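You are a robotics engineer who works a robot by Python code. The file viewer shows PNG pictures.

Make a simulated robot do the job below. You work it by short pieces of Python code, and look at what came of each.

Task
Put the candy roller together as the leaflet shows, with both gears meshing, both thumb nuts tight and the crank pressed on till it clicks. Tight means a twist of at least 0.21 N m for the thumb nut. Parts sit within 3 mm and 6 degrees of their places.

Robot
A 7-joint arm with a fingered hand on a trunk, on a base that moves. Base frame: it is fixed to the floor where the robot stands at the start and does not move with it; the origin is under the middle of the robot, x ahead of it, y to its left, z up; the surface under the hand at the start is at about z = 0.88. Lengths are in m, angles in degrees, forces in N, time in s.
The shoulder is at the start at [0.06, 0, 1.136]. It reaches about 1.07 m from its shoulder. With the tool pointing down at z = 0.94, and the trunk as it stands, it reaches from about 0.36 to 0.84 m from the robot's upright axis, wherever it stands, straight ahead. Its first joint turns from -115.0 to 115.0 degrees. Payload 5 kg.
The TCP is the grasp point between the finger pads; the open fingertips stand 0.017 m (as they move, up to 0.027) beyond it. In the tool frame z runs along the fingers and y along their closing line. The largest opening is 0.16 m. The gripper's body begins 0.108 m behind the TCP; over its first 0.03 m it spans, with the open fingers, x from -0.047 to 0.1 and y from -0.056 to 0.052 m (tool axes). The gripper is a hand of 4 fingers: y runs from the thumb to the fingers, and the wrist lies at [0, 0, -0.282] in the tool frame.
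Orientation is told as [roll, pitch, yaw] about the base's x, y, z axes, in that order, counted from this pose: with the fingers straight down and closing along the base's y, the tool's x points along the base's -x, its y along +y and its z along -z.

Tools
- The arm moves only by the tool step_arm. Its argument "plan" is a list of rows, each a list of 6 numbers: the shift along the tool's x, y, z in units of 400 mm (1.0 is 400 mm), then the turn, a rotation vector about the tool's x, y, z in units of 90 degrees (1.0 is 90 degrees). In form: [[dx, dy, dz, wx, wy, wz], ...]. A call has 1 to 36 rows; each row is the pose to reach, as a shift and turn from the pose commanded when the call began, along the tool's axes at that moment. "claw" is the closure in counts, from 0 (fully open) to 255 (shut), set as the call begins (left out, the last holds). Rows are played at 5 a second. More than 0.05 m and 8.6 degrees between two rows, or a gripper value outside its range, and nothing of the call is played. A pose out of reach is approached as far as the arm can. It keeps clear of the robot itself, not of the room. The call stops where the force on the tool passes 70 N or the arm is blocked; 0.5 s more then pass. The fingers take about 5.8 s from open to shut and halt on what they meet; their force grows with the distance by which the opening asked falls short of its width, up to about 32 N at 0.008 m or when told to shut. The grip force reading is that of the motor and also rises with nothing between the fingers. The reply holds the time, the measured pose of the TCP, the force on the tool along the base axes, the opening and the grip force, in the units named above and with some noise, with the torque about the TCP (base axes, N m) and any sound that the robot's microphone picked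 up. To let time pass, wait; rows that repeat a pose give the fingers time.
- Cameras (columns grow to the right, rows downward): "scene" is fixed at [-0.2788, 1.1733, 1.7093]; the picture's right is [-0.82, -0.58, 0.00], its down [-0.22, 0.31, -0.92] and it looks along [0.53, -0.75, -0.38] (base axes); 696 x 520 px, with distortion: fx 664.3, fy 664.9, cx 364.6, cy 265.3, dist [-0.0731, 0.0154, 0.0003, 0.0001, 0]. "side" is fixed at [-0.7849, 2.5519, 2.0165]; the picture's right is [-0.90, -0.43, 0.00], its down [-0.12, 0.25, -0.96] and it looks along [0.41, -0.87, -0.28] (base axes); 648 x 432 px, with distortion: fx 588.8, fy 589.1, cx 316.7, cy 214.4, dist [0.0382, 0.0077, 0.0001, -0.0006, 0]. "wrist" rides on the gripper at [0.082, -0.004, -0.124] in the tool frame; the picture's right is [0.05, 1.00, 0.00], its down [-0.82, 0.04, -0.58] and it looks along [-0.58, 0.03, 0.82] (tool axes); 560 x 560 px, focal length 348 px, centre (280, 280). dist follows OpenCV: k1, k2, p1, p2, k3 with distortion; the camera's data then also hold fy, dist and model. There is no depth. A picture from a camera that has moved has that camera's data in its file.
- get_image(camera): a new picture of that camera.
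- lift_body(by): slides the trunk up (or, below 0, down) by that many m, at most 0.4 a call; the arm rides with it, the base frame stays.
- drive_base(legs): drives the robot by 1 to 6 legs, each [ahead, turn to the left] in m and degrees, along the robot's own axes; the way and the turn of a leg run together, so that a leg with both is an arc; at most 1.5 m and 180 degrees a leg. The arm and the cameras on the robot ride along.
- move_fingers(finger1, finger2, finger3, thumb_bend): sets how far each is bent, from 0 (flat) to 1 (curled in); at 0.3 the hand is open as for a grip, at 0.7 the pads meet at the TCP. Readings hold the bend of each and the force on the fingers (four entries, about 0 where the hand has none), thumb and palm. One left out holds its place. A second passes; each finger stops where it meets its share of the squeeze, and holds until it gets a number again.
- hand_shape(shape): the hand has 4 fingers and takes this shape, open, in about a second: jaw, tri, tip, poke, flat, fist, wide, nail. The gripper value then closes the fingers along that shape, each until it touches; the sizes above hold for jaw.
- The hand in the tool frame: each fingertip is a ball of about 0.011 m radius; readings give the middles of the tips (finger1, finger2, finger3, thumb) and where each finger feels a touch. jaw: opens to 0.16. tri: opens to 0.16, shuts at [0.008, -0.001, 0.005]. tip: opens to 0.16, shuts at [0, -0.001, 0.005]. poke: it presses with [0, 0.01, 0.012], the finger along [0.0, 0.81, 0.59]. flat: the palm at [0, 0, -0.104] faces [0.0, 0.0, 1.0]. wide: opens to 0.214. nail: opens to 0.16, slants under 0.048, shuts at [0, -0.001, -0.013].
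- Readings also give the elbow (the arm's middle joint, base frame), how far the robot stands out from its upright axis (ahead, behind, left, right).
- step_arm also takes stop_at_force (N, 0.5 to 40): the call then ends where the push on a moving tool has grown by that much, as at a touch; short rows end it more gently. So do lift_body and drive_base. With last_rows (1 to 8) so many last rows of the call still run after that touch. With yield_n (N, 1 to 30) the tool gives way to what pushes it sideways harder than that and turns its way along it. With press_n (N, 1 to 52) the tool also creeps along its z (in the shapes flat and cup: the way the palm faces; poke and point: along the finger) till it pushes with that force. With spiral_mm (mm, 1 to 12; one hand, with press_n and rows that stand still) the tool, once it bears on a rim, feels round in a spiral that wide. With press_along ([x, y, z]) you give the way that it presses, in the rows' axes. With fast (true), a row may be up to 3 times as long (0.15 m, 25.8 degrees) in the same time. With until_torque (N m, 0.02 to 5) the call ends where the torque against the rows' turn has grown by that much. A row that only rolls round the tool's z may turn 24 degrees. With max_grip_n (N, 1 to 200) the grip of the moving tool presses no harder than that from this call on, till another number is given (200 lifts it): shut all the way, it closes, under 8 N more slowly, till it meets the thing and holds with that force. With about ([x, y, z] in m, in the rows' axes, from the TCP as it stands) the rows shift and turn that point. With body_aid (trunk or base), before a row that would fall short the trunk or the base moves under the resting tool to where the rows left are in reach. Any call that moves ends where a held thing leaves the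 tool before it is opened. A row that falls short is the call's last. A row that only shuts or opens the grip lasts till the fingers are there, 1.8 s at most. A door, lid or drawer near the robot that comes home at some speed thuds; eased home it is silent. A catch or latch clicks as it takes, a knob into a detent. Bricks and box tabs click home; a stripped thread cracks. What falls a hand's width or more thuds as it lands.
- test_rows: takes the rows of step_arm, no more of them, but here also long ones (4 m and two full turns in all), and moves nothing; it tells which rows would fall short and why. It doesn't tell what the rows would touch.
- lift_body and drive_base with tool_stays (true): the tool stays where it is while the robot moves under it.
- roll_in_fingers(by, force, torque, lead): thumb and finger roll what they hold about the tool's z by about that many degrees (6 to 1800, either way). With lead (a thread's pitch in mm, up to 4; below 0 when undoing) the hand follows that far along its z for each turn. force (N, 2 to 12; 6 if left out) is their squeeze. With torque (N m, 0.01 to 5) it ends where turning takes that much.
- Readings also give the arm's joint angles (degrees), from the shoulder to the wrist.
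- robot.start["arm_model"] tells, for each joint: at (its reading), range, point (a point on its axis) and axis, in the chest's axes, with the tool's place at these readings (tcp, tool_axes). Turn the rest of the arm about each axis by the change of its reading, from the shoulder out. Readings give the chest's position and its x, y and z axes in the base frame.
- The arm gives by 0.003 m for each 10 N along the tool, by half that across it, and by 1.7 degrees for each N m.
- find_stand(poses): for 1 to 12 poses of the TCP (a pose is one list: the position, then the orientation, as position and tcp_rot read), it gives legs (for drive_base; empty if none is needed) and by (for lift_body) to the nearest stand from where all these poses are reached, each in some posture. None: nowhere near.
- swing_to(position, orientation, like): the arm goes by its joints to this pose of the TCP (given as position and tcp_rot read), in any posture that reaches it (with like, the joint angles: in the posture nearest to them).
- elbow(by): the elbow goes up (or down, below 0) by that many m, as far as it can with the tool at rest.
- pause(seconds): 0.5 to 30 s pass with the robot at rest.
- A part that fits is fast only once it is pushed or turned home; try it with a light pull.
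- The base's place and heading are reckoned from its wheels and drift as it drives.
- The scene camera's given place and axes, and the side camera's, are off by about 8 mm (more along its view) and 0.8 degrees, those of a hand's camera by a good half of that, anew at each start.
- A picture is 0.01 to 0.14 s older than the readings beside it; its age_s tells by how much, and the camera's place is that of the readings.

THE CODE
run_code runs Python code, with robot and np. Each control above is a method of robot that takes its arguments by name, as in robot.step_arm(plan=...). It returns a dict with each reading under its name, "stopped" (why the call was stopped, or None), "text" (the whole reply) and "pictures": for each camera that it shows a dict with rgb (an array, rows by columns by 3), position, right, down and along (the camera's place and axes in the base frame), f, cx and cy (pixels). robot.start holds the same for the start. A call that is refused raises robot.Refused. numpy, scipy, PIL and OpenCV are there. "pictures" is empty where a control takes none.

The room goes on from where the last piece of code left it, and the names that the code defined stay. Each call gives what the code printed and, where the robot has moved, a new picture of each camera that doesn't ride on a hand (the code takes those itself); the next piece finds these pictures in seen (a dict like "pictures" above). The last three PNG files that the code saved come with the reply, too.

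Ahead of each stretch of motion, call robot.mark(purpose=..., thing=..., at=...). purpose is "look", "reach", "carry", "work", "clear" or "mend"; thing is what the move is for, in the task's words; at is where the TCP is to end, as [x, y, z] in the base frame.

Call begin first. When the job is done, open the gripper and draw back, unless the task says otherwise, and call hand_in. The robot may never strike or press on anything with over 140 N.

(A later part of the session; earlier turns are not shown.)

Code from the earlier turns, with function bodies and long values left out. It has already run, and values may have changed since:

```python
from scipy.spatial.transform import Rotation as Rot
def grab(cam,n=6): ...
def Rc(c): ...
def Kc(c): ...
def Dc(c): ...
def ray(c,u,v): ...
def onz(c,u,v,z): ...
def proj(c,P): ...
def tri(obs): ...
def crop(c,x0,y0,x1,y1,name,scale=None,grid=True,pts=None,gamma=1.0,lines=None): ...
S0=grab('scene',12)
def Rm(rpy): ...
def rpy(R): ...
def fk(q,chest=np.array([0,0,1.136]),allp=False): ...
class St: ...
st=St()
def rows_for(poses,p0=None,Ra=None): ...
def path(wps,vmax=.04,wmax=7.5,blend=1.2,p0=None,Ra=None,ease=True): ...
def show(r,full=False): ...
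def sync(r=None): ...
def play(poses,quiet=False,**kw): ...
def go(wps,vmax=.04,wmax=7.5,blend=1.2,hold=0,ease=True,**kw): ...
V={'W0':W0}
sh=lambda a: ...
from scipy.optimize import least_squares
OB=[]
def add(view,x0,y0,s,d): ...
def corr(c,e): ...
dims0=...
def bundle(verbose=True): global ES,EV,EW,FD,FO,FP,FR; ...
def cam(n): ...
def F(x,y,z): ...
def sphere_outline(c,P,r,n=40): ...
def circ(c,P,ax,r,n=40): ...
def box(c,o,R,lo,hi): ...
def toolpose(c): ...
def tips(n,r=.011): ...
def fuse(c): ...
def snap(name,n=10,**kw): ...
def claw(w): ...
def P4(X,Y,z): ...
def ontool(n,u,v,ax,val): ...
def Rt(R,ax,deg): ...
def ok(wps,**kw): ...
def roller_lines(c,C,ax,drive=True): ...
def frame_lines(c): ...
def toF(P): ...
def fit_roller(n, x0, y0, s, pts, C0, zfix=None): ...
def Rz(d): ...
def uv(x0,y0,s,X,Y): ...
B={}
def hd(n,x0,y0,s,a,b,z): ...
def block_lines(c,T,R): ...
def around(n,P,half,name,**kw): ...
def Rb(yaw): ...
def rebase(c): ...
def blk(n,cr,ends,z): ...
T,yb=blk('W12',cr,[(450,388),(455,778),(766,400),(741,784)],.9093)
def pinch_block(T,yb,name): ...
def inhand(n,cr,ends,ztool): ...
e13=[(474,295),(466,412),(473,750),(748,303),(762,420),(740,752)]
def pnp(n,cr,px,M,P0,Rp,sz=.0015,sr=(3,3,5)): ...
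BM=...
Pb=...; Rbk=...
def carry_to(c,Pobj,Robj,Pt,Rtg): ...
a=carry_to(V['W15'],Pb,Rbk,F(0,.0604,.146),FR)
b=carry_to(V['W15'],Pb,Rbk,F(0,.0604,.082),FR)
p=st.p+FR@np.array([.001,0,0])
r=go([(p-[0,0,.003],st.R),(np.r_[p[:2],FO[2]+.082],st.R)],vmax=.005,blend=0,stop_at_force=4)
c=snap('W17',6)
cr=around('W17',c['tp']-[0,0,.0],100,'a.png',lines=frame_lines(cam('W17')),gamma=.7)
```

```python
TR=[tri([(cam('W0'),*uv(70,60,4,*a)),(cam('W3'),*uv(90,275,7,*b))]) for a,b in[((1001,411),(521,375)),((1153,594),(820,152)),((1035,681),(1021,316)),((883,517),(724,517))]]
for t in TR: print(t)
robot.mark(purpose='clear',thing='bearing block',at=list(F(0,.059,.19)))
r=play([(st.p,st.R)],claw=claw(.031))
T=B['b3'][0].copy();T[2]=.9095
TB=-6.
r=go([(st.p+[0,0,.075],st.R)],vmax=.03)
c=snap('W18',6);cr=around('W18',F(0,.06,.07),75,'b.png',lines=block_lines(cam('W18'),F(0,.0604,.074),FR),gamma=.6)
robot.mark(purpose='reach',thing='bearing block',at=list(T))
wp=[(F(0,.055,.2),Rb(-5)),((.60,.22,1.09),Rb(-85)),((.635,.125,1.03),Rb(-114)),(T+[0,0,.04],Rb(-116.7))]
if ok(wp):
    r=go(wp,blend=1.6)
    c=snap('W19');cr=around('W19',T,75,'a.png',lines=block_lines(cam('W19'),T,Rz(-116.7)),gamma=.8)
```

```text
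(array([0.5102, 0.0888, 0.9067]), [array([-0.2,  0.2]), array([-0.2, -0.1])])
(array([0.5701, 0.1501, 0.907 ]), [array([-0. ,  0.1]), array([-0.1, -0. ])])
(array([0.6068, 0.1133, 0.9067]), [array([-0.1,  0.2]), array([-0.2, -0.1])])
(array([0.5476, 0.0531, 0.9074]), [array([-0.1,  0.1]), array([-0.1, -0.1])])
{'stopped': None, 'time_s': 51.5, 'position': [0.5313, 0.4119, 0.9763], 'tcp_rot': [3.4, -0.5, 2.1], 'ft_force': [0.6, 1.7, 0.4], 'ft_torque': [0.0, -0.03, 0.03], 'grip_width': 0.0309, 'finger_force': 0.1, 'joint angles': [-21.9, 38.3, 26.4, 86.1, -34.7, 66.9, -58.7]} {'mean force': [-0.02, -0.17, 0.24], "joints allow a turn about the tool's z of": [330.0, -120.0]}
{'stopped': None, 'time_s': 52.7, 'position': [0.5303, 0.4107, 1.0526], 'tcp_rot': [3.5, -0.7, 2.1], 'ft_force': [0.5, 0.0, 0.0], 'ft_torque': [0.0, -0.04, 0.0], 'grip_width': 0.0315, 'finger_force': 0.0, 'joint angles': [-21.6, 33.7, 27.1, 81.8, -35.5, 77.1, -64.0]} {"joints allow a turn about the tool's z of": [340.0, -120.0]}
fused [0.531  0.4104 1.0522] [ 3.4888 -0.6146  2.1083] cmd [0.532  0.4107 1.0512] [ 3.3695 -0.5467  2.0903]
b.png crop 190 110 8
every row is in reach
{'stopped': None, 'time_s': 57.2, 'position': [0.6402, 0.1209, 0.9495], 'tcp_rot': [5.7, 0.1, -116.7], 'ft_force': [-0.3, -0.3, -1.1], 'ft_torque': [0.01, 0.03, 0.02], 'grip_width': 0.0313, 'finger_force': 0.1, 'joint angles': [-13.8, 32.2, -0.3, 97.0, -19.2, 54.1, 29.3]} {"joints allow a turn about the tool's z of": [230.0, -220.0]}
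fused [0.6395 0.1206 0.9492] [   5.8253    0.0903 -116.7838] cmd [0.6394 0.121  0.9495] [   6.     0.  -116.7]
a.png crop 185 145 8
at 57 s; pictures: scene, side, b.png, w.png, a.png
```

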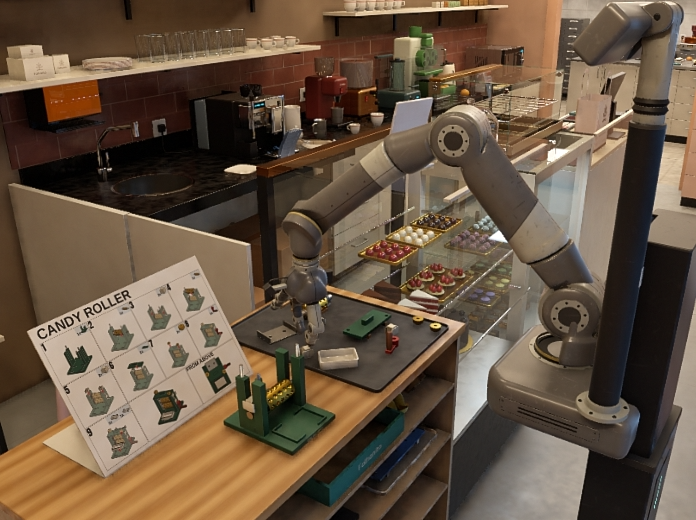

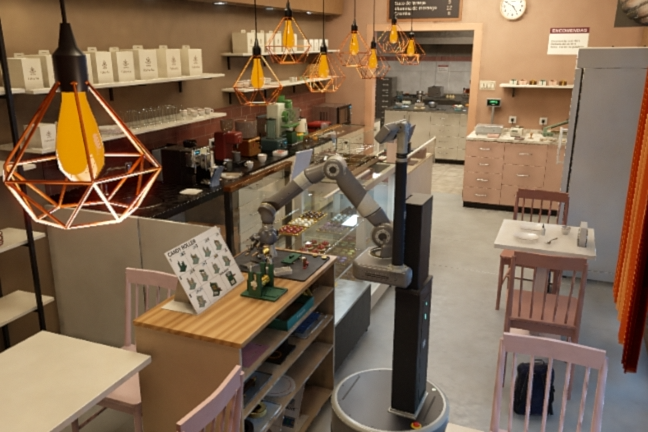

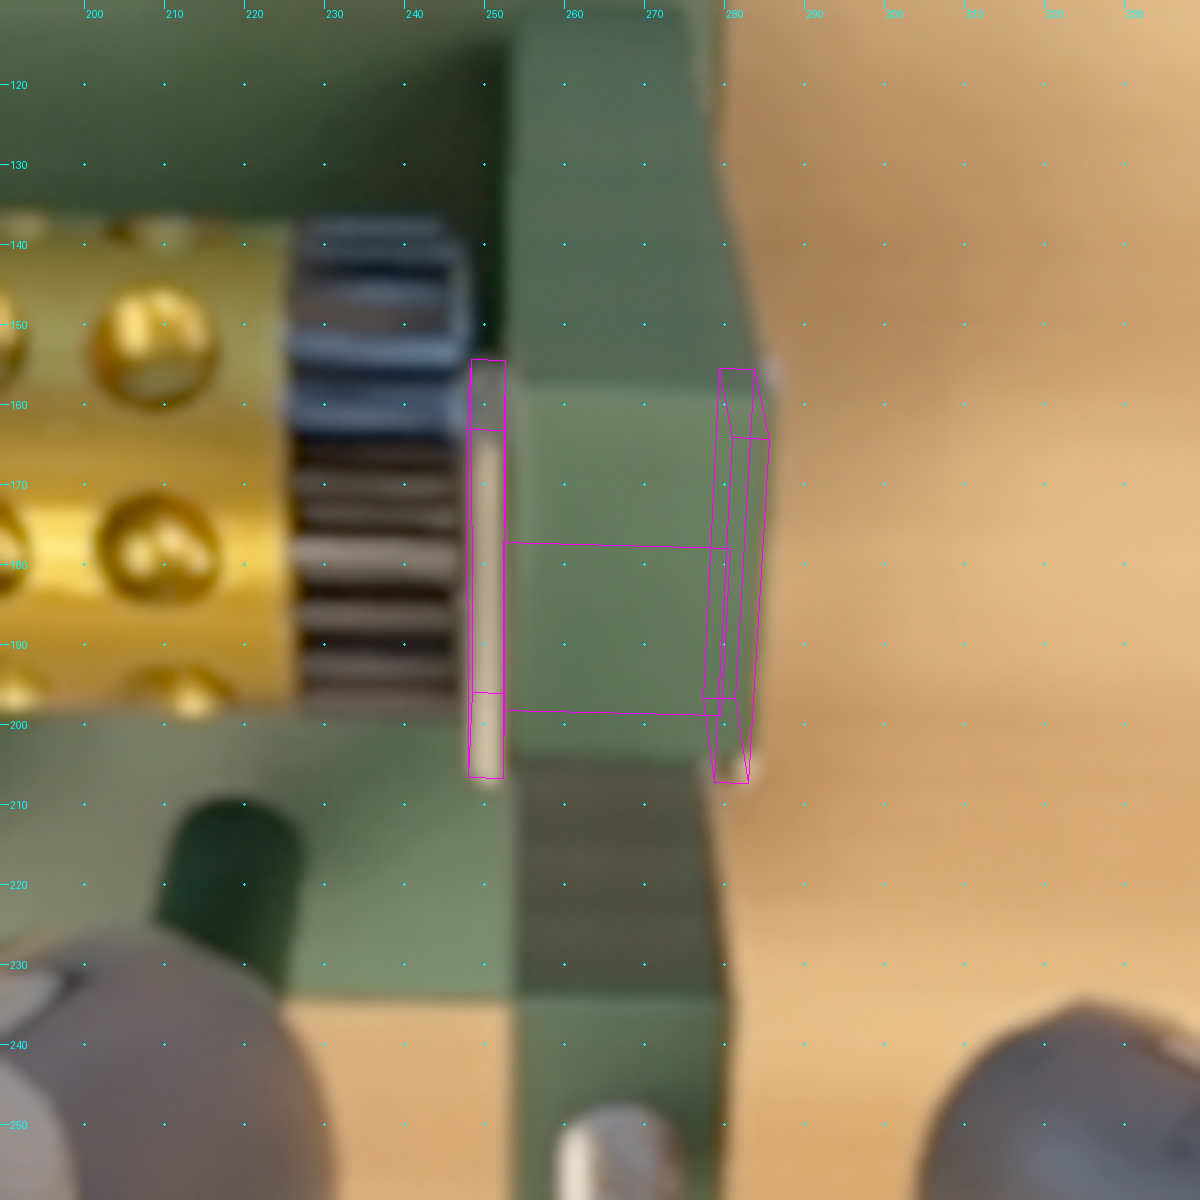

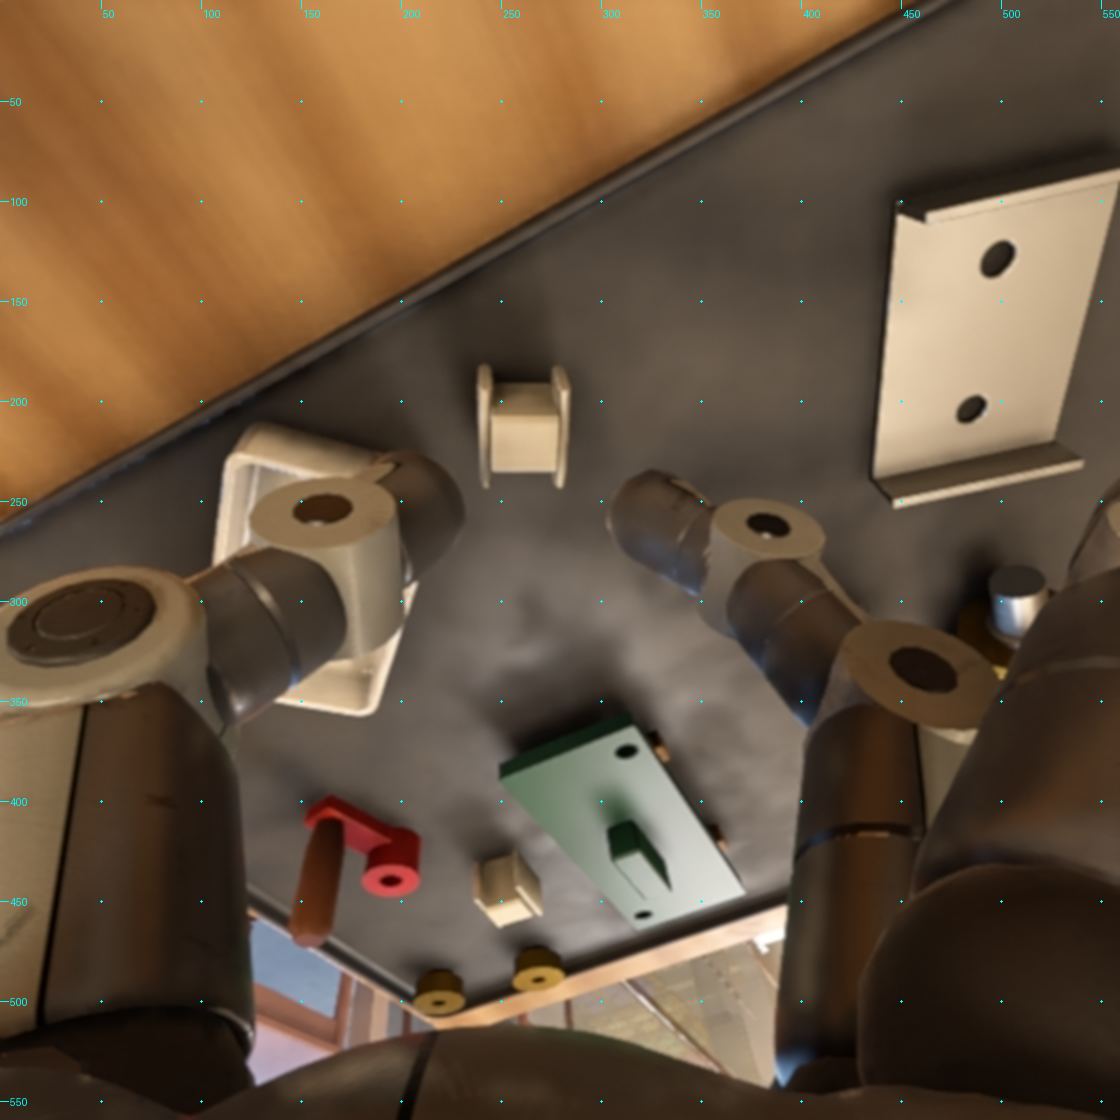

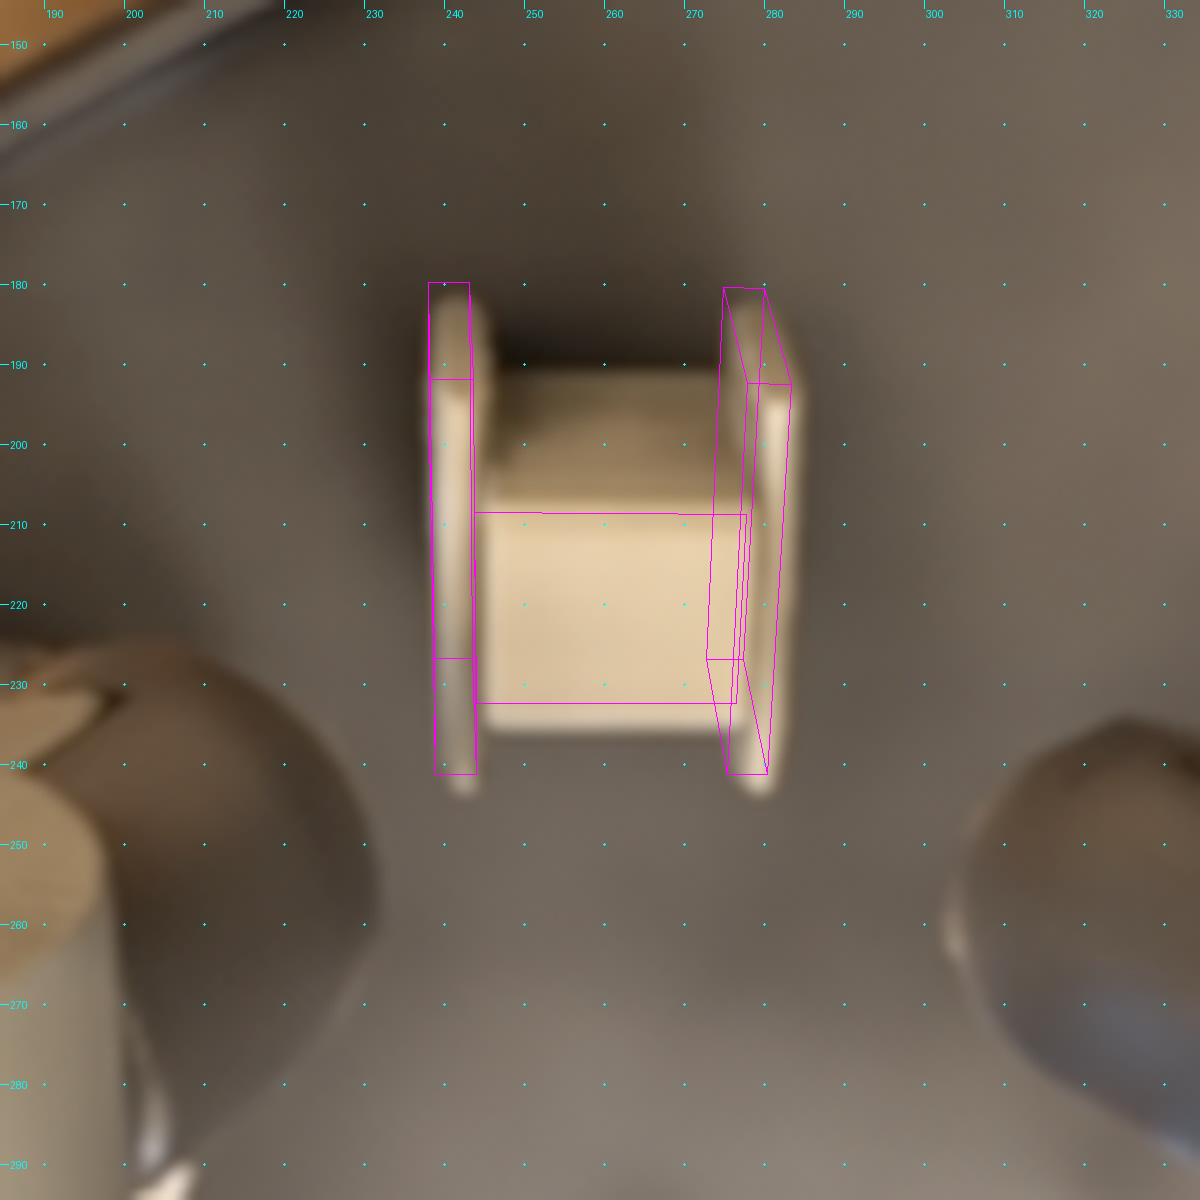

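```python
add('W19',0,0,2,{'crank':(391,881),'capB':(626,751),'capA':(643,915),'nut1':(438,1002),'nut2':(539,980),'feed1':(971,409),'feed2':(997,259),'c2':(500,779),'c3':(636,725),'c4':(745,895),'c1':(639,929)})
add('W19',185,145,8,{'b3':(618,621)});add('W0',70,60,4,{'b3':(1044,762),'b1':(1168,237),'b2':(458,447),'b4':(692,892)});add('W3',240,275,7,{'b3':(143,305),'b4':(414,776)})
add('W3',90,275,7,{'b1':(172,183),'b2':(688,934)});add('W1',15,95,14,{'b1':(435,522)});add('W12',187,143,8,{'b1':(603,613)});add('W13',163,161,6,{'b1':(605,611)});add('W4',30,50,10,{'b4':(392,431)})
add('W15',165,144,6,{'-b,c,h':(542,118),'-b,d,h':(752,126),'-a,d,h':(732,405),'sx,sy,sh':(633,890)})
add('W15',0,0,2,{'a,-d,h':(28,474),'a,-c,h':(91,474),'b,-d,h':(60,549),'b,-c,h':(117,549),'-a,-c,h':(60,408),'xb,-yh,0':(232,474)})
add('W17',0,0,2,{'-b,c,h':(501,474),'-b,d,h':(605,477),'-a,d,h':(593,594),'a,c,h':(504,670),'b,c,h':(503,752),'b,d,h':(579,750),'sx,sy,sh':(546,843),'-b,d,0':(561,275)})
bundle()
YF=np.degrees(np.arctan2(FR[1,0],FR[0,0]))
```

```text
rms 0.38171394413594917 max 1.8338954571820807
EW [ 0.0058  0.0037 -0.0034 -0.0058  0.0014 -0.0051  0.0003] [0.0003 0.0021 0.003  0.001  0.001  0.0012 0.0015] ES [-0.0037 -0.0016  0.0077 -0.0086  0.0023  0.0026]
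frame [0.5335 0.3521 0.897 ] 2.491112970850048 [0.0003 0.0003 0.0037 0.0014]
{'a': np.float64(8.9), 'b': np.float64(31.6), 'c': np.float64(52.5), 'd': np.float64(67.7), 'h': np.float64(116.4), 'hs': np.float64(33.4), 'xf': np.float64(-103.8), 'xb': np.float64(73.9), 'yh': np.float64(71.1), 'sx': np.float64(20.7), 'sy': np.float64(60.2), 'sh': np.float64(143.6), 'px': np.float64(55.8), 'py': np.float64(22.1), 'ph': np.float64(67.9)}
W0 [ 0.      0.0007 -0.0006 -0.0003  0.0001  0.0004]
W1 [-0.0001  0.0005 -0.0001  0.0007  0.0003 -0.0003]
W12 [ 0.0003 -0.0001  0.      0.      0.0002  0.    ]
W13 [ 0.0004 -0.0005 -0.      0.0003  0.0002  0.    ]
W15 [-0.0002  0.0001  0.0004 -0.0005 -0.0007 -0.0003]
W17 [-0.0008 -0.0003  0.0001  0.0006 -0.001   0.0002]
W19 [-0.0002 -0.0002 -0.0002 -0.0004 -0.0005  0.0007]
W3 [ 0.0001  0.0003 -0.0002  0.0001 -0.0003 -0.0004]
W4 [ 0.0002 -0.0001 -0.0002  0.0002  0.0002  0.    ]
W8 [ 0.0002 -0.0005  0.0004 -0.0004  0.0007  0.0004]
W9 [ 0.0001  0.0002  0.0002 -0.0003  0.0009 -0.0009]
b1 [0.4544 0.1326 0.9123]
b2 [ 0.532  -0.0887  0.9119]
b3 [0.6391 0.1209 0.9125]
b4 [ 0.7083 -0.0128  0.9122]
c1 [ 0.5742 -0.1507  0.9065]
c2 [ 0.5677 -0.0074  0.9057]
c3 [ 0.626  -0.0045  0.9063]
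c4 [ 0.6315 -0.1485  0.9073]
capA [ 0.5813 -0.1388  0.9065]
capB [ 0.6175 -0.0172  0.9062]
crank [ 0.497  -0.0441  0.9077]
feed1 [0.7628 0.0616 0.8921]
feed2 [0.7725 0.1044 0.8919]
handle [ 0.488  -0.0093  0.9439]
nut1 [ 0.4501 -0.1683  0.9035]
nut2 [ 0.5073 -0.1767  0.9038]
r1face [ 0.8412 -0.0195  0.908 ]
r1sh [0.8392 0.0089 0.9089]
r1tip [0.8386 0.0251 0.9098]
r2end [0.765  0.0002 0.9094]
r2face [ 0.7663 -0.0231  0.9083]
at 57 s; pictures: none, as the robot has not moved
```

```python
import inspect
def zfix(z=.9038):
    # the camera's offset along the tool is hardly seen in the pictures: take it from the felt height of the roller
    global EW,ES,FO
    dz=z-np.mean([FP[k][2] for k in('r1tip','r2end','r1sh','r1face','r2face')])
    return dz
def bundle(verbose=True):
    global FD,FP,EW,ES,FR,FO,EV,YF,RES
    free=sorted({k for _,k,_,_ in OB if ',' not in k}); views=sorted({v for v,_,_,_ in OB if v[0]=='W'})
    P0=[tri([(V[v],u,w) for v,k2,u,w in OB if k2==k])[0] for k in free]
    nd=len(dims0)
    x0=np.r_[EW,ES,FO,np.radians(YF),[FD.get(k,v) for k,v in dims0.items()],np.zeros(6*len(views)),np.ravel(P0)]
    def un(x):
        ev=dict(zip(views,x[17+nd:17+nd+6*len(views)].reshape(-1,6)))
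        return x[:7],x[7:13],x[13:16],Rot.from_euler('z',x[16]).as_matrix(),dict(zip(dims0,x[17:17+nd])),ev,dict(zip(free,x[17+nd+6*len(views):].reshape(-1,3)))
    LL={v:[(k,compile(k,'','eval') if ',' in k else None,u,w) for v2,k,u,w in OB if v2==v] for v in views+['S0']}
    def f(x):
        ew,es,o,R,D,ev,fp=un(x)
        C={v:corr(corr(V[v],ew),ev[v]) for v in views};C['S0']=corr(S0,es);res=[]
        for v in C:
            P=[o+R@np.array(eval(e,{},D),float) if e else fp[k] for k,e,_,_ in LL[v]]
            res.append(((proj(C[v],P)-np.array([l[2:] for l in LL[v]]))/.4).ravel())
        pri=[ew[:3]/.005,ew[3:6]/.009,ew[6:]/.002,es[:3]/.01,es[3:]/.014,[(np.mean([fp[k][2] for k in('r1tip','r2end','r1sh','r1face','r2face')])-.9040)/.0004]]+[np.r_[e[:3]/.0006,e[3:]/.0012] for e in ev.values()]
        return np.concatenate(res+pri)
    s=least_squares(f,x0,x_scale=.001,loss='soft_l1',f_scale=2,ftol=1e-5)
    EW,ES,FO,FR,FD,EV,FP=un(s.x);YF=np.degrees(s.x[16])
    RES=list(zip([(v,l[0]) for v in LL for l in LL[v]],(s.fun[:2*len(OB)]*.4).reshape(-1,2).round(1)))
    print('rms',np.sqrt(np.mean(s.fun[:2*len(OB)]**2))*.4,'EW',EW,'frame',FO,YF,{k:float(round(v*1000,1)) for k,v in FD.items()})
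    print([(k,e) for k,e in RES if np.abs(e).max()>1.1])
    if verbose:
        for k in FP: print(k,FP[k])
bundle()
BM=np.array([[-.0144,-.0103,-.0215],[-.0144,-.0103,-.0027],[.0144,-.0103,-.0027],[-.0144,.0103,-.0215],[-.0144,.0103,-.0027],[.0144,.0103,-.0027]])
ZB=np.mean([FP[k][2] for k in('b1','b2','b3','b4')]);print(ZB)
pnp('W13',(163,161,6),e13,BM,FP['b1'],Rz(31),sz=.0005)
Pb,Rbk=pnp('W19',(185,145,8),[(458,295),(452,397),(464,797),(748,301),(781,401),(759,797)],BM,FP['b3'],Rz(-116.7),sz=.0005)
print(Pb,Rot.from_matrix(Rbk).as_euler('xyz',degrees=True))
```

```text
rms 0.3817916911371996 EW [ 0.0057  0.0011  0.0003 -0.0057  0.0012 -0.0049  0.0004] frame [0.5335 0.3521 0.8924] 2.478367805615911 {'a': 8.9, 'b': 31.6, 'c': 52.5, 'd': 67.7, 'h': 116.5, 'hs': 33.4, 'xf': -103.8, 'xb': 73.9, 'yh': 71.1, 'sx': 20.7, 'sy': 60.2, 'sh': 143.7, 'px': 55.8, 'py': 22.1, 'ph': 68.0}
[(('W0', 'xf,-yh,0'), array([ 1.4, -0.3])), (('W0', 'xb,-yh,0'), array([-1.4,  0.5])), (('W15', '-a,-c,h'), array([1.8, 0.1])), (('W17', 'sx,sy,sh'), array([1.2, 0.1])), (('W3', 'a,d,h'), array([1.5, 0.2]))]
b1 [0.4544 0.1327 0.9078]
b2 [ 0.5319 -0.0888  0.9071]
b3 [0.6392 0.1208 0.9078]
b4 [ 0.7083 -0.0129  0.9075]
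c1 [ 0.5741 -0.1508  0.9017]
c2 [ 0.5677 -0.0075  0.901 ]
c3 [ 0.626  -0.0046  0.9016]
c4 [ 0.6314 -0.1487  0.9025]
capA [ 0.5812 -0.1389  0.9018]
capB [ 0.6175 -0.0173  0.9015]
crank [ 0.4969 -0.0441  0.9029]
feed1 [0.7629 0.0615 0.8874]
feed2 [0.7726 0.1043 0.8872]
handle [ 0.488  -0.0093  0.9392]
nut1 [ 0.45   -0.1684  0.8988]
nut2 [ 0.5072 -0.1768  0.899 ]
r1face [ 0.8413 -0.0197  0.9033]
r1sh [0.8393 0.0088 0.904 ]
r1tip [0.8386 0.025  0.9049]
r2end [0.765  0.0001 0.9046]
r2face [ 0.7663 -0.0232  0.9035]
0.9075354718442362
pnp rms 0.27 d [ 0.3  0.7 -0.5] rot [0.3 0.3 0.5] frame [-0.0883 -0.2151  0.0149] tool [ 0.001  -0.0007  0.0012]
pnp rms 0.29 d [-0.3 -0.4 -0.2] rot [ 0.3 -0.8  0.4] frame [ 0.0952 -0.2361  0.0152] tool [-0.0005 -0.0047  0.0413]
[0.6388 0.1204 0.9076] [   0.3358   -0.7657 -116.3018]
at 57 s; pictures: none, as the robot has not moved
```

```python
def pinch_block(T,yb,dz=-.0062):
    Rg=Rb(yb);pg=T+[0,0,dz]-Rg@np.array([0,.0005,.0045])
    robot.mark(purpose='reach',thing='bearing block',at=list(pg))
    r=go([(pg+[0,0,.02],Rg),(pg,Rg)],vmax=.011)
    if 'touch' in r or abs(r['ft_force'][2])>2.5: print('TOUCH'); return False
    r=play([(st.p,st.R)],claw=255,max_grip_n=10);print(r['finger forces'],r['fingertips'])
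    return .018<r['grip_width']<.025 and r['finger_force']>7
if pinch_block(Pb,-116.4):
    robot.mark(purpose='carry',thing='bearing block',at=list(F(0,-.06,.08)))
    wp=[(st.p+[0,0,.05],st.R),((.62,.15,1.06),Rb(-140)),(F(0,-.066,.195),Rb(YF-180)),(F(0,-.060,.15),Rb(YF-180))]
    r=go(wp,vmax=.035,blend=1.6,hold=1);print(r['finger forces'],r['fingertips'])
c=snap('W20');cr=around('W20',c['tp']-[0,0,.015],100,'a.png',lines=frame_lines(cam('W20')),gamma=.7)
```

```text
{'stopped': None, 'time_s': 58.7, 'position': [0.6379, 0.1214, 0.905], 'tcp_rot': [5.9, 0.2, -116.3], 'ft_force': [1.0, 0.4, 0.4], 'ft_torque': [-0.06, 0.02, 0.02], 'grip_width': 0.0318, 'finger_force': 0.2, 'joint angles': [-13.8, 35.7, -0.3, 98.4, -17.9, 48.2, 31.1]} {'touch': [None, None, None, [-0.0017, -0.0303, 0.0198]], "joints allow a turn about the tool's z of": [220.0, -230.0]}
TOUCH
fused [0.6379 0.1208 0.9056] [   5.8823    0.1515 -116.2773] cmd [0.6379 0.1208 0.9058] [   6.     0.  -116.4]
a.png crop 164 147 6
at 59 s; pictures: scene, side, w.png, a.png
```

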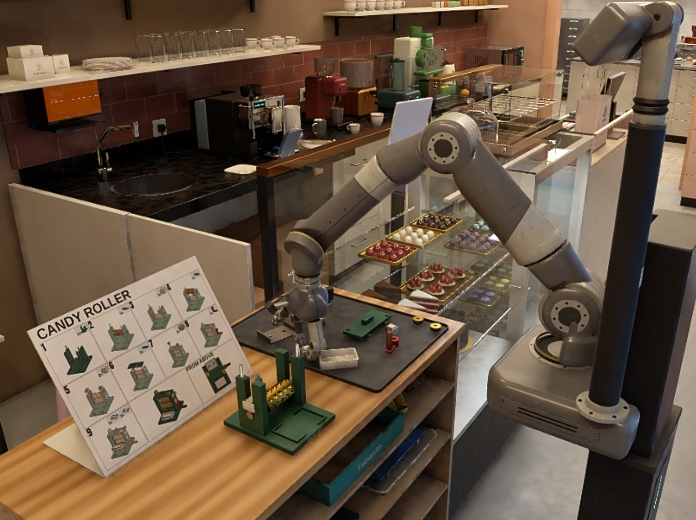

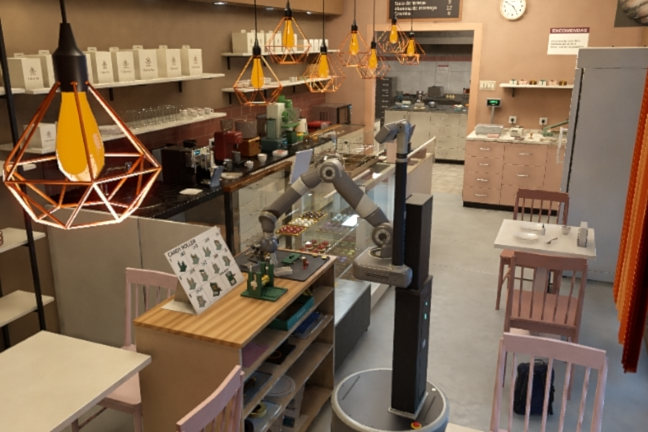

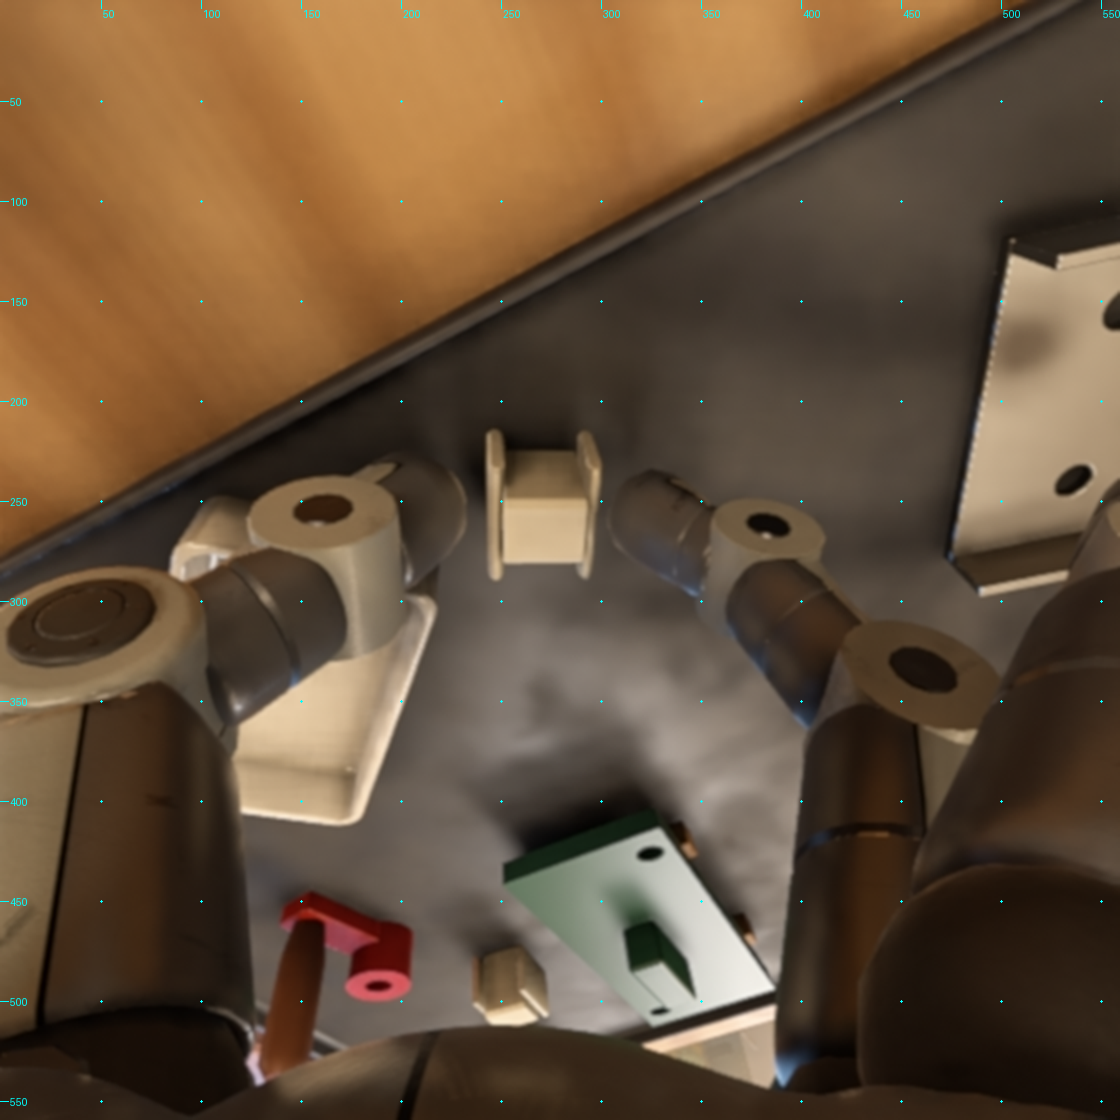

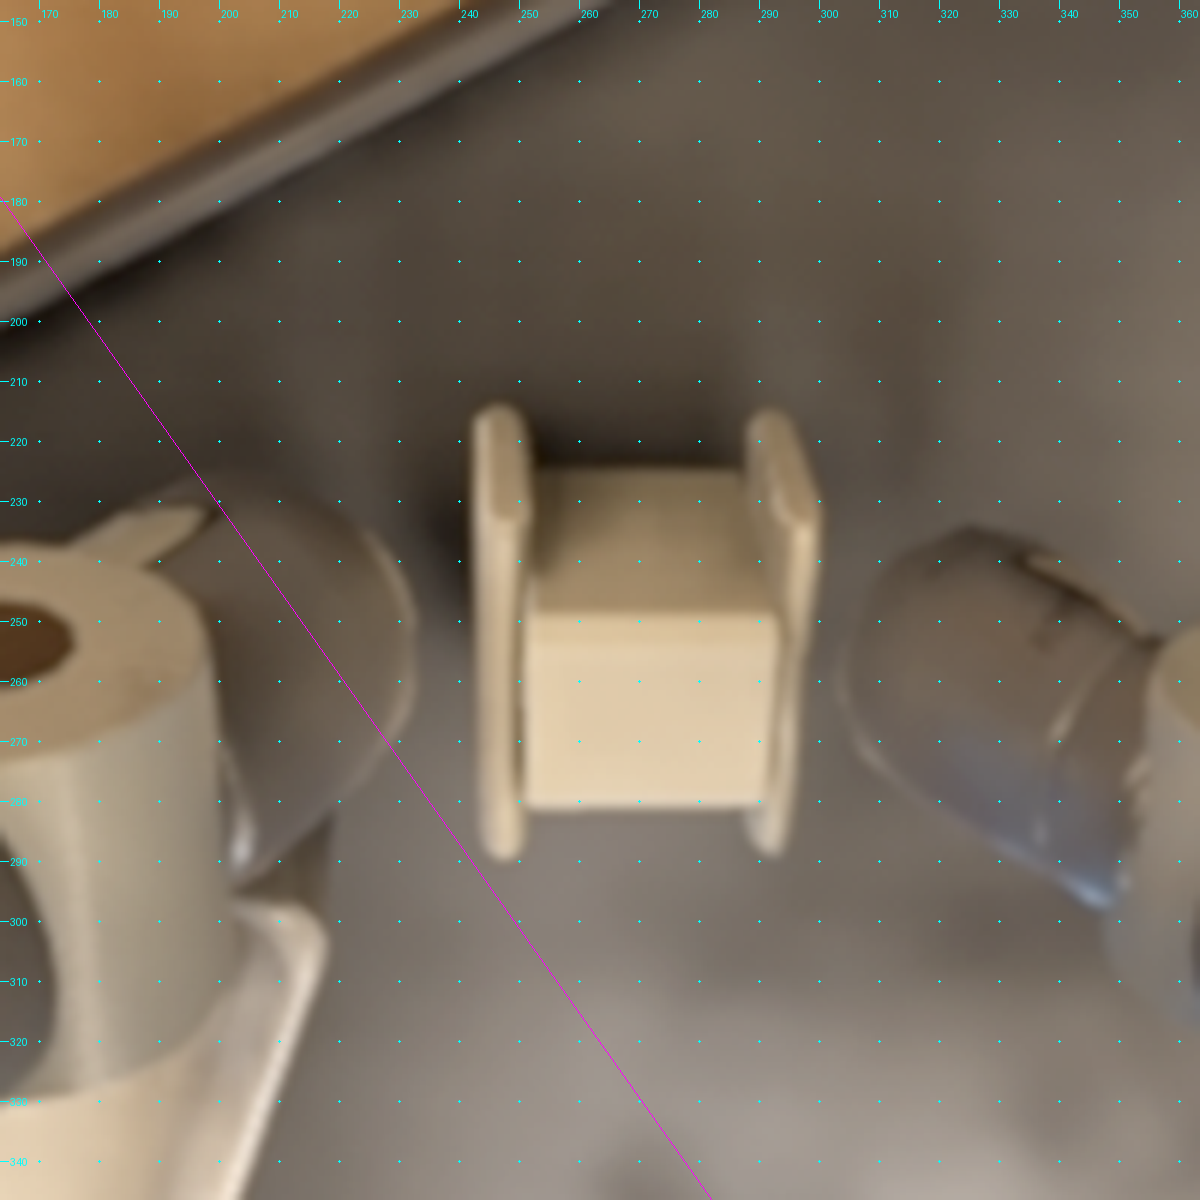

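```python
r=play([(st.p+[0,0,.0015],st.R)]*5,claw=255,max_grip_n=10);print(r['finger forces'],r['fingertips'])
zg=st.p[2]
if .018<r['grip_width']<.025 and r['finger_force']>7:
    robot.mark(purpose='carry',thing='bearing block',at=list(F(0,-.06,.08)))
    wp=[(st.p+[0,0,.05],st.R),((.62,.15,1.06),Rb(-140)),(F(0,-.066,.195),Rb(YF-180)),(F(0,-.060,.15),Rb(YF-180))]
    r=go(wp,vmax=.035,blend=1.6,hold=1);print(r['finger forces'],r['fingertips'])
c=snap('W21');cr=around('W21',c['tp']-[0,0,.015],100,'a.png',lines=frame_lines(cam('W21')),gamma=.7)
```

```text
{'stopped': None, 'time_s': 60.1, 'position': [0.6391, 0.1203, 0.9057], 'tcp_rot': [5.9, 0.1, -116.3], 'ft_force': [-0.6, -0.2, -0.2], 'ft_torque': [0.0, 0.0, 0.0], 'grip_width': 0.0201, 'finger_force': 10.6, 'joint angles': [-13.9, 35.6, -0.3, 98.5, -17.9, 48.2, 31.1]} {'mean force': [-0.04, 0.21, 0.02], 'touch': [None, [-0.0012, 0.0105, 0.0051], None, [0.0004, -0.0124, 0.0039]], "joints allow a turn about the tool's z of": [220.0, -230.0]}
[0.0, 9.1, 0.0, 0.0, 9.0, 0.0] [[0.0301, 0.1103, -0.0035], [0.0006, 0.019, 0.0066], [-0.0295, 0.107, -0.0006], [-0.0001, -0.0214, 0.0043]]
{'stopped': None, 'time_s': 63.1, 'position': [0.5357, 0.2922, 1.0422], 'tcp_rot': [5.7, -0.2, -177.1], 'ft_force': [0.9, 0.0, -0.1], 'ft_torque': [-0.02, 0.02, 0.0], 'grip_width': 0.0197, 'finger_force': 9.9, 'joint angles': [-40.8, 26.3, -9.0, 91.6, -22.7, 77.2, 98.4]} {'touch': [None, [-0.0006, 0.0113, 0.0053], None, [0.0002, -0.0121, 0.0044]], "joints allow a turn about the tool's z of": [170.0, -290.0]}
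[0.0, 9.1, 0.1, 0.1, 9.1, 0.0] [[0.0306, 0.0948, 0.0049], [0.0006, 0.019, 0.0066], [-0.0298, 0.1035, 0.0028], [-0.0001, -0.0214, 0.0043]]
fused [0.5353 0.292  1.0426] [   5.7152   -0.2479 -177.1115] cmd [0.5361 0.2922 1.0424] [   6.        0.     -177.5216]
a.png crop 164 147 6
at 63 s; pictures: scene, side, w.png, a.png
```

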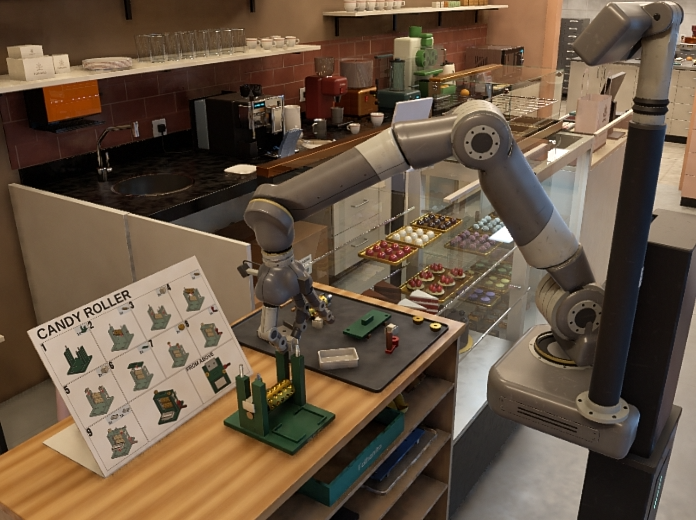

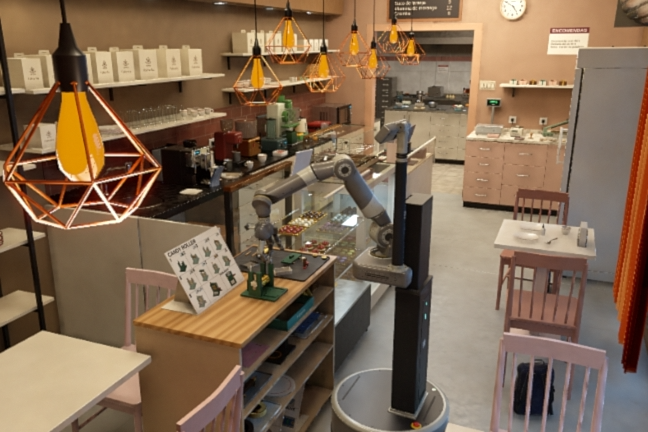

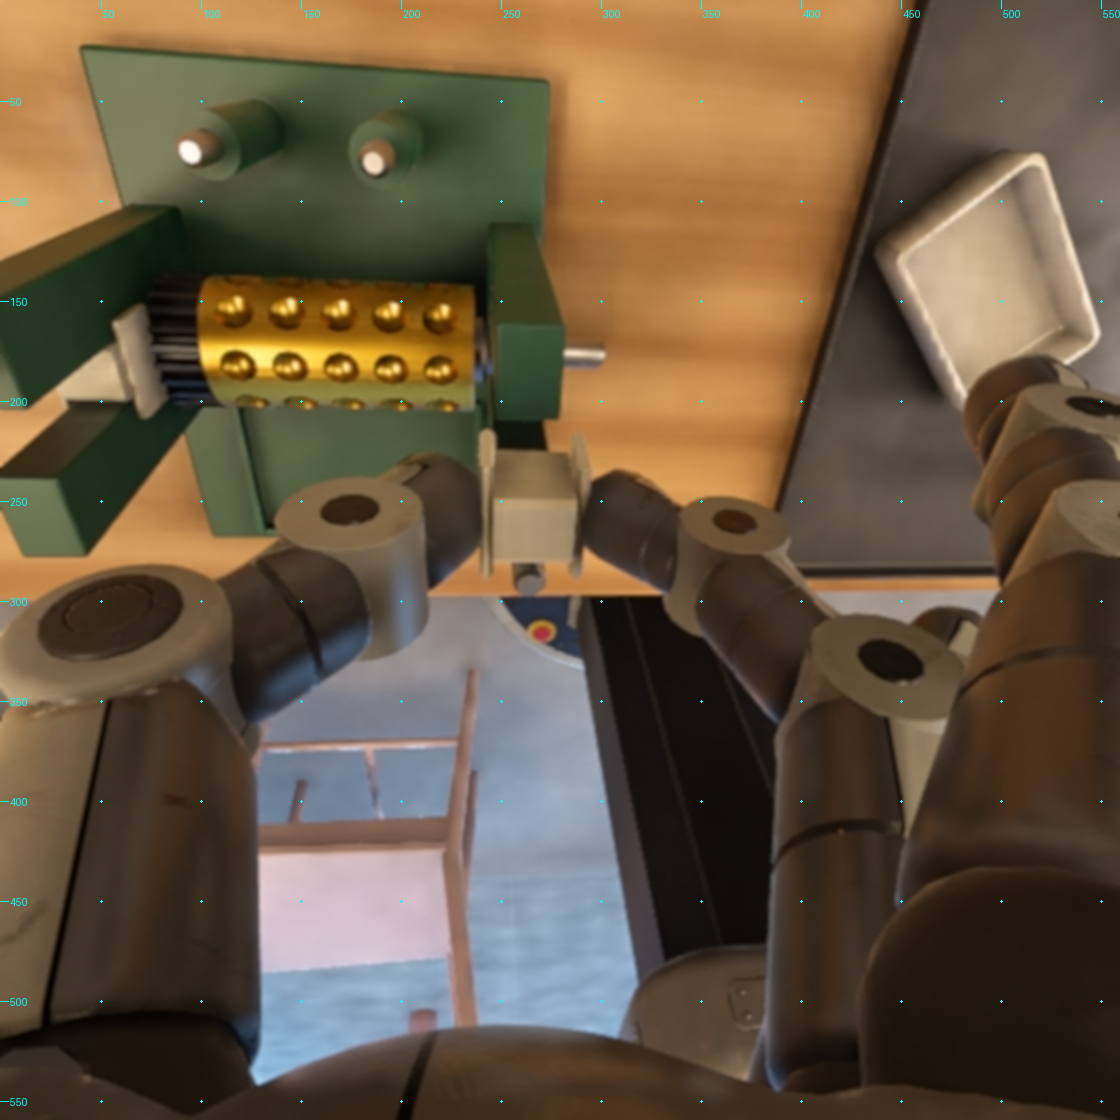

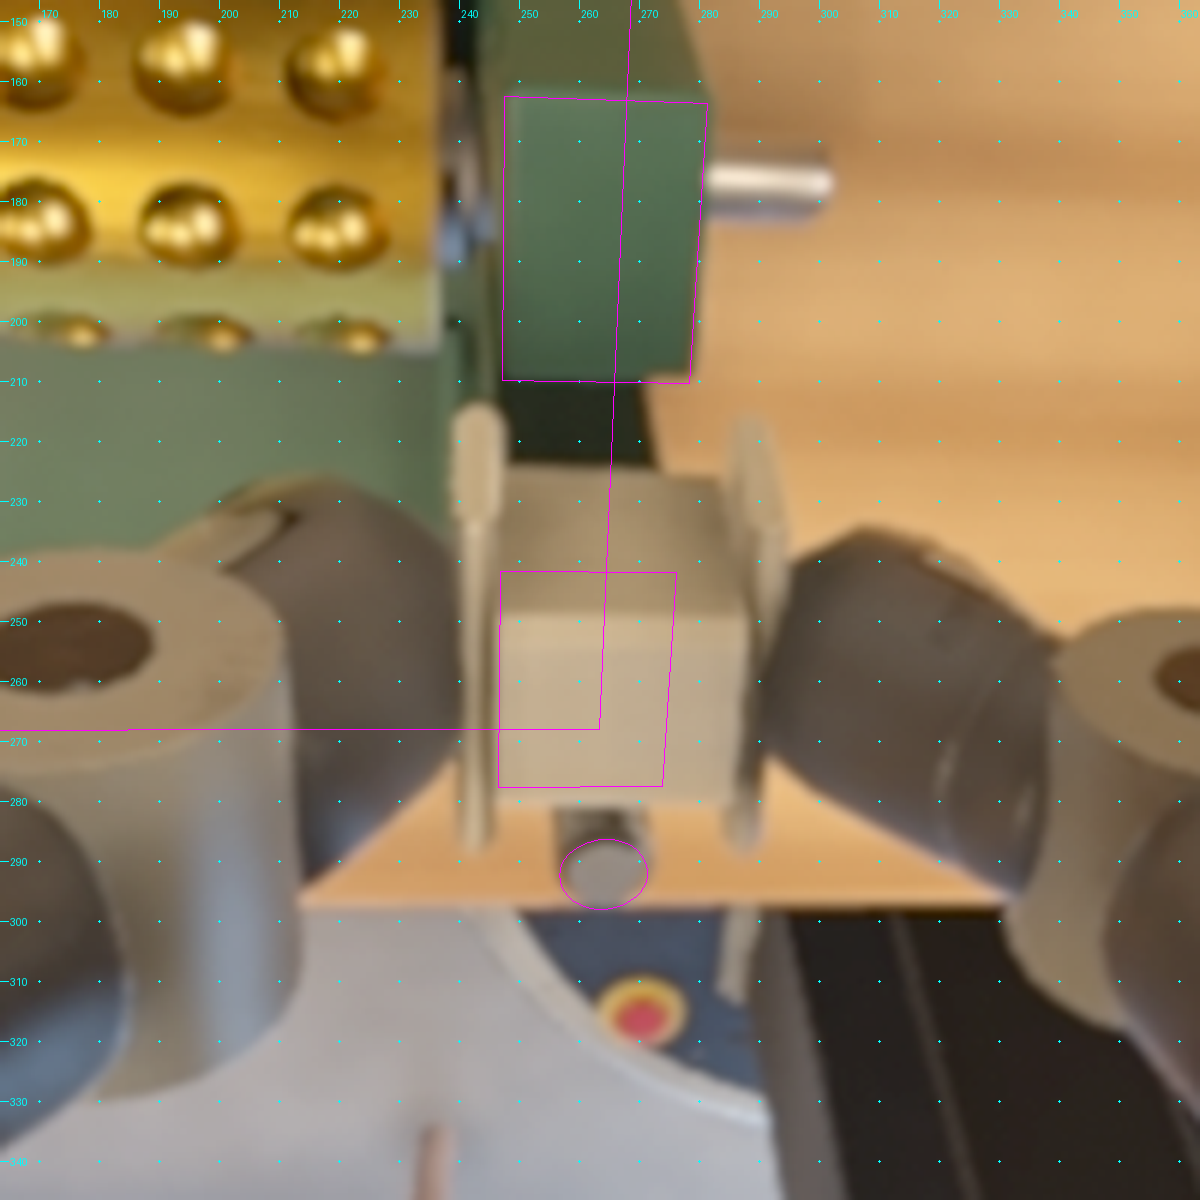

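```python
def locate(n):
    L=[(k,u,w) for v,k,u,w in OB if v==n];P=[F(*eval(k,{},FD)) if ',' in k else FP[k] for k,_,_ in L];U=np.array([l[1:] for l in L]);c0=corr(V[n],EW)
    s=least_squares(lambda e:np.r_[((proj(corr(c0,e/1000),P)-U)/.4).ravel(),e[:3]/.7,e[3:]/1.2],np.zeros(6),jac='3-point')
    EV[n]=s.x/1000;c=V[n]
    if 'tp0' not in c: c['tp0']=c['tp'].copy();c['tR0']=c['tR'].copy()
    c1=cam(n);dR=Rc(c1)@Rc(c0).T;c['tp']=c1['position']+dR@(c['tp0']-c0['position']);c['tR']=dR@c['tR0']
    print('locate',s.x.round(1),'rms',(np.sqrt(np.mean(s.fun[:-6]**2))*.4).round(2),'tcp in frame',toF(c['tp']))
add('W21',164,147,6,{'b,-c,h':(503,90),'b,-d,h':(711,98),'a,-d,h':(696,376),'a,-c,h':(502,377),'-sx,-sy,sh':(603,873)})
add('W21',0,0,2,{'xb,yh,0':(81,46),'xb,-yh,0':(549,82),'px,py,ph':(190,152),'px,-py,ph':(373,162),'-b,c,h':(85,555),'-b,d,h':(23,555),'-a,c,h':(54,479)})
locate('W21')
Pb,Rbk=pnp('W21',cr,[(479,402),(476,522),(476,853),(748,416),(768,530),(743,853)],BM,V['W21']['tp']+[0,0,.0016],FR@Rz(180),sz=.0005)
def insert_block(n,Pb,Rbk,side,zend,dx=0):
    c=V[n];rebase(c);Rtg=FR@Rz(0 if side>0 else 180)
    a=carry_to(c,Pb,Rbk,F(dx,side*.0601,.146),Rtg);b=carry_to(c,Pb,Rbk,F(dx,side*.0601,zend),Rtg)
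    print(toF(a[0]),rpy(a[1]))
    assert np.linalg.norm((a[0]-c['tp'])[:2])<.004
    r=go([a,b],vmax=.005,blend=0,stop_at_force=5);print(toF(r['position']),r['finger forces']);return r
r=insert_block('W21',Pb,Rbk,-1,.0865)
c=snap('W22',6)
```

```text
locate [ 0.1  0.3  0.9  0.1 -0.9 -2.7] rms 0.4 tcp in frame [-0.0016 -0.0602  0.1497]
pnp rms 0.67 d [-0.9  0.1 -1.5] rot [1.6 0.3 0.3] frame [-0.0025 -0.0601  0.1498] tool [-0.0009 -0.0001 -0.0001]
[ 0.0009 -0.0602  0.1459] [   3.9757   -0.541  -177.3129]
{'stopped': None, 'time_s': 66.6, 'position': [0.5372, 0.2916, 0.9793], 'tcp_rot': [4.2, -0.3, -177.5], 'ft_force': [-1.4, 0.8, 0.5], 'ft_torque': [0.03, -0.01, 0.04], 'grip_width': 0.0197, 'finger_force': 10.9, 'joint angles': [-39.5, 30.3, -8.3, 95.3, -17.5, 66.9, 101.0]} {'touch': [None, [-0.0004, 0.0112, 0.0049], None, [-0.0005, -0.0118, 0.0037]], "joints allow a turn about the tool's z of": [170.0, -300.0]}
[ 0.001  -0.0606  0.0869] [0.0, 8.7, 0.0, 0.0, 9.5, 0.1]
fused [0.5374 0.2916 0.9792] [   4.2228   -0.3163 -177.5105] cmd [0.537  0.292  0.9787] [   3.9757   -0.541  -177.3129]
at 67 s; pictures: scene, side, w.png
```

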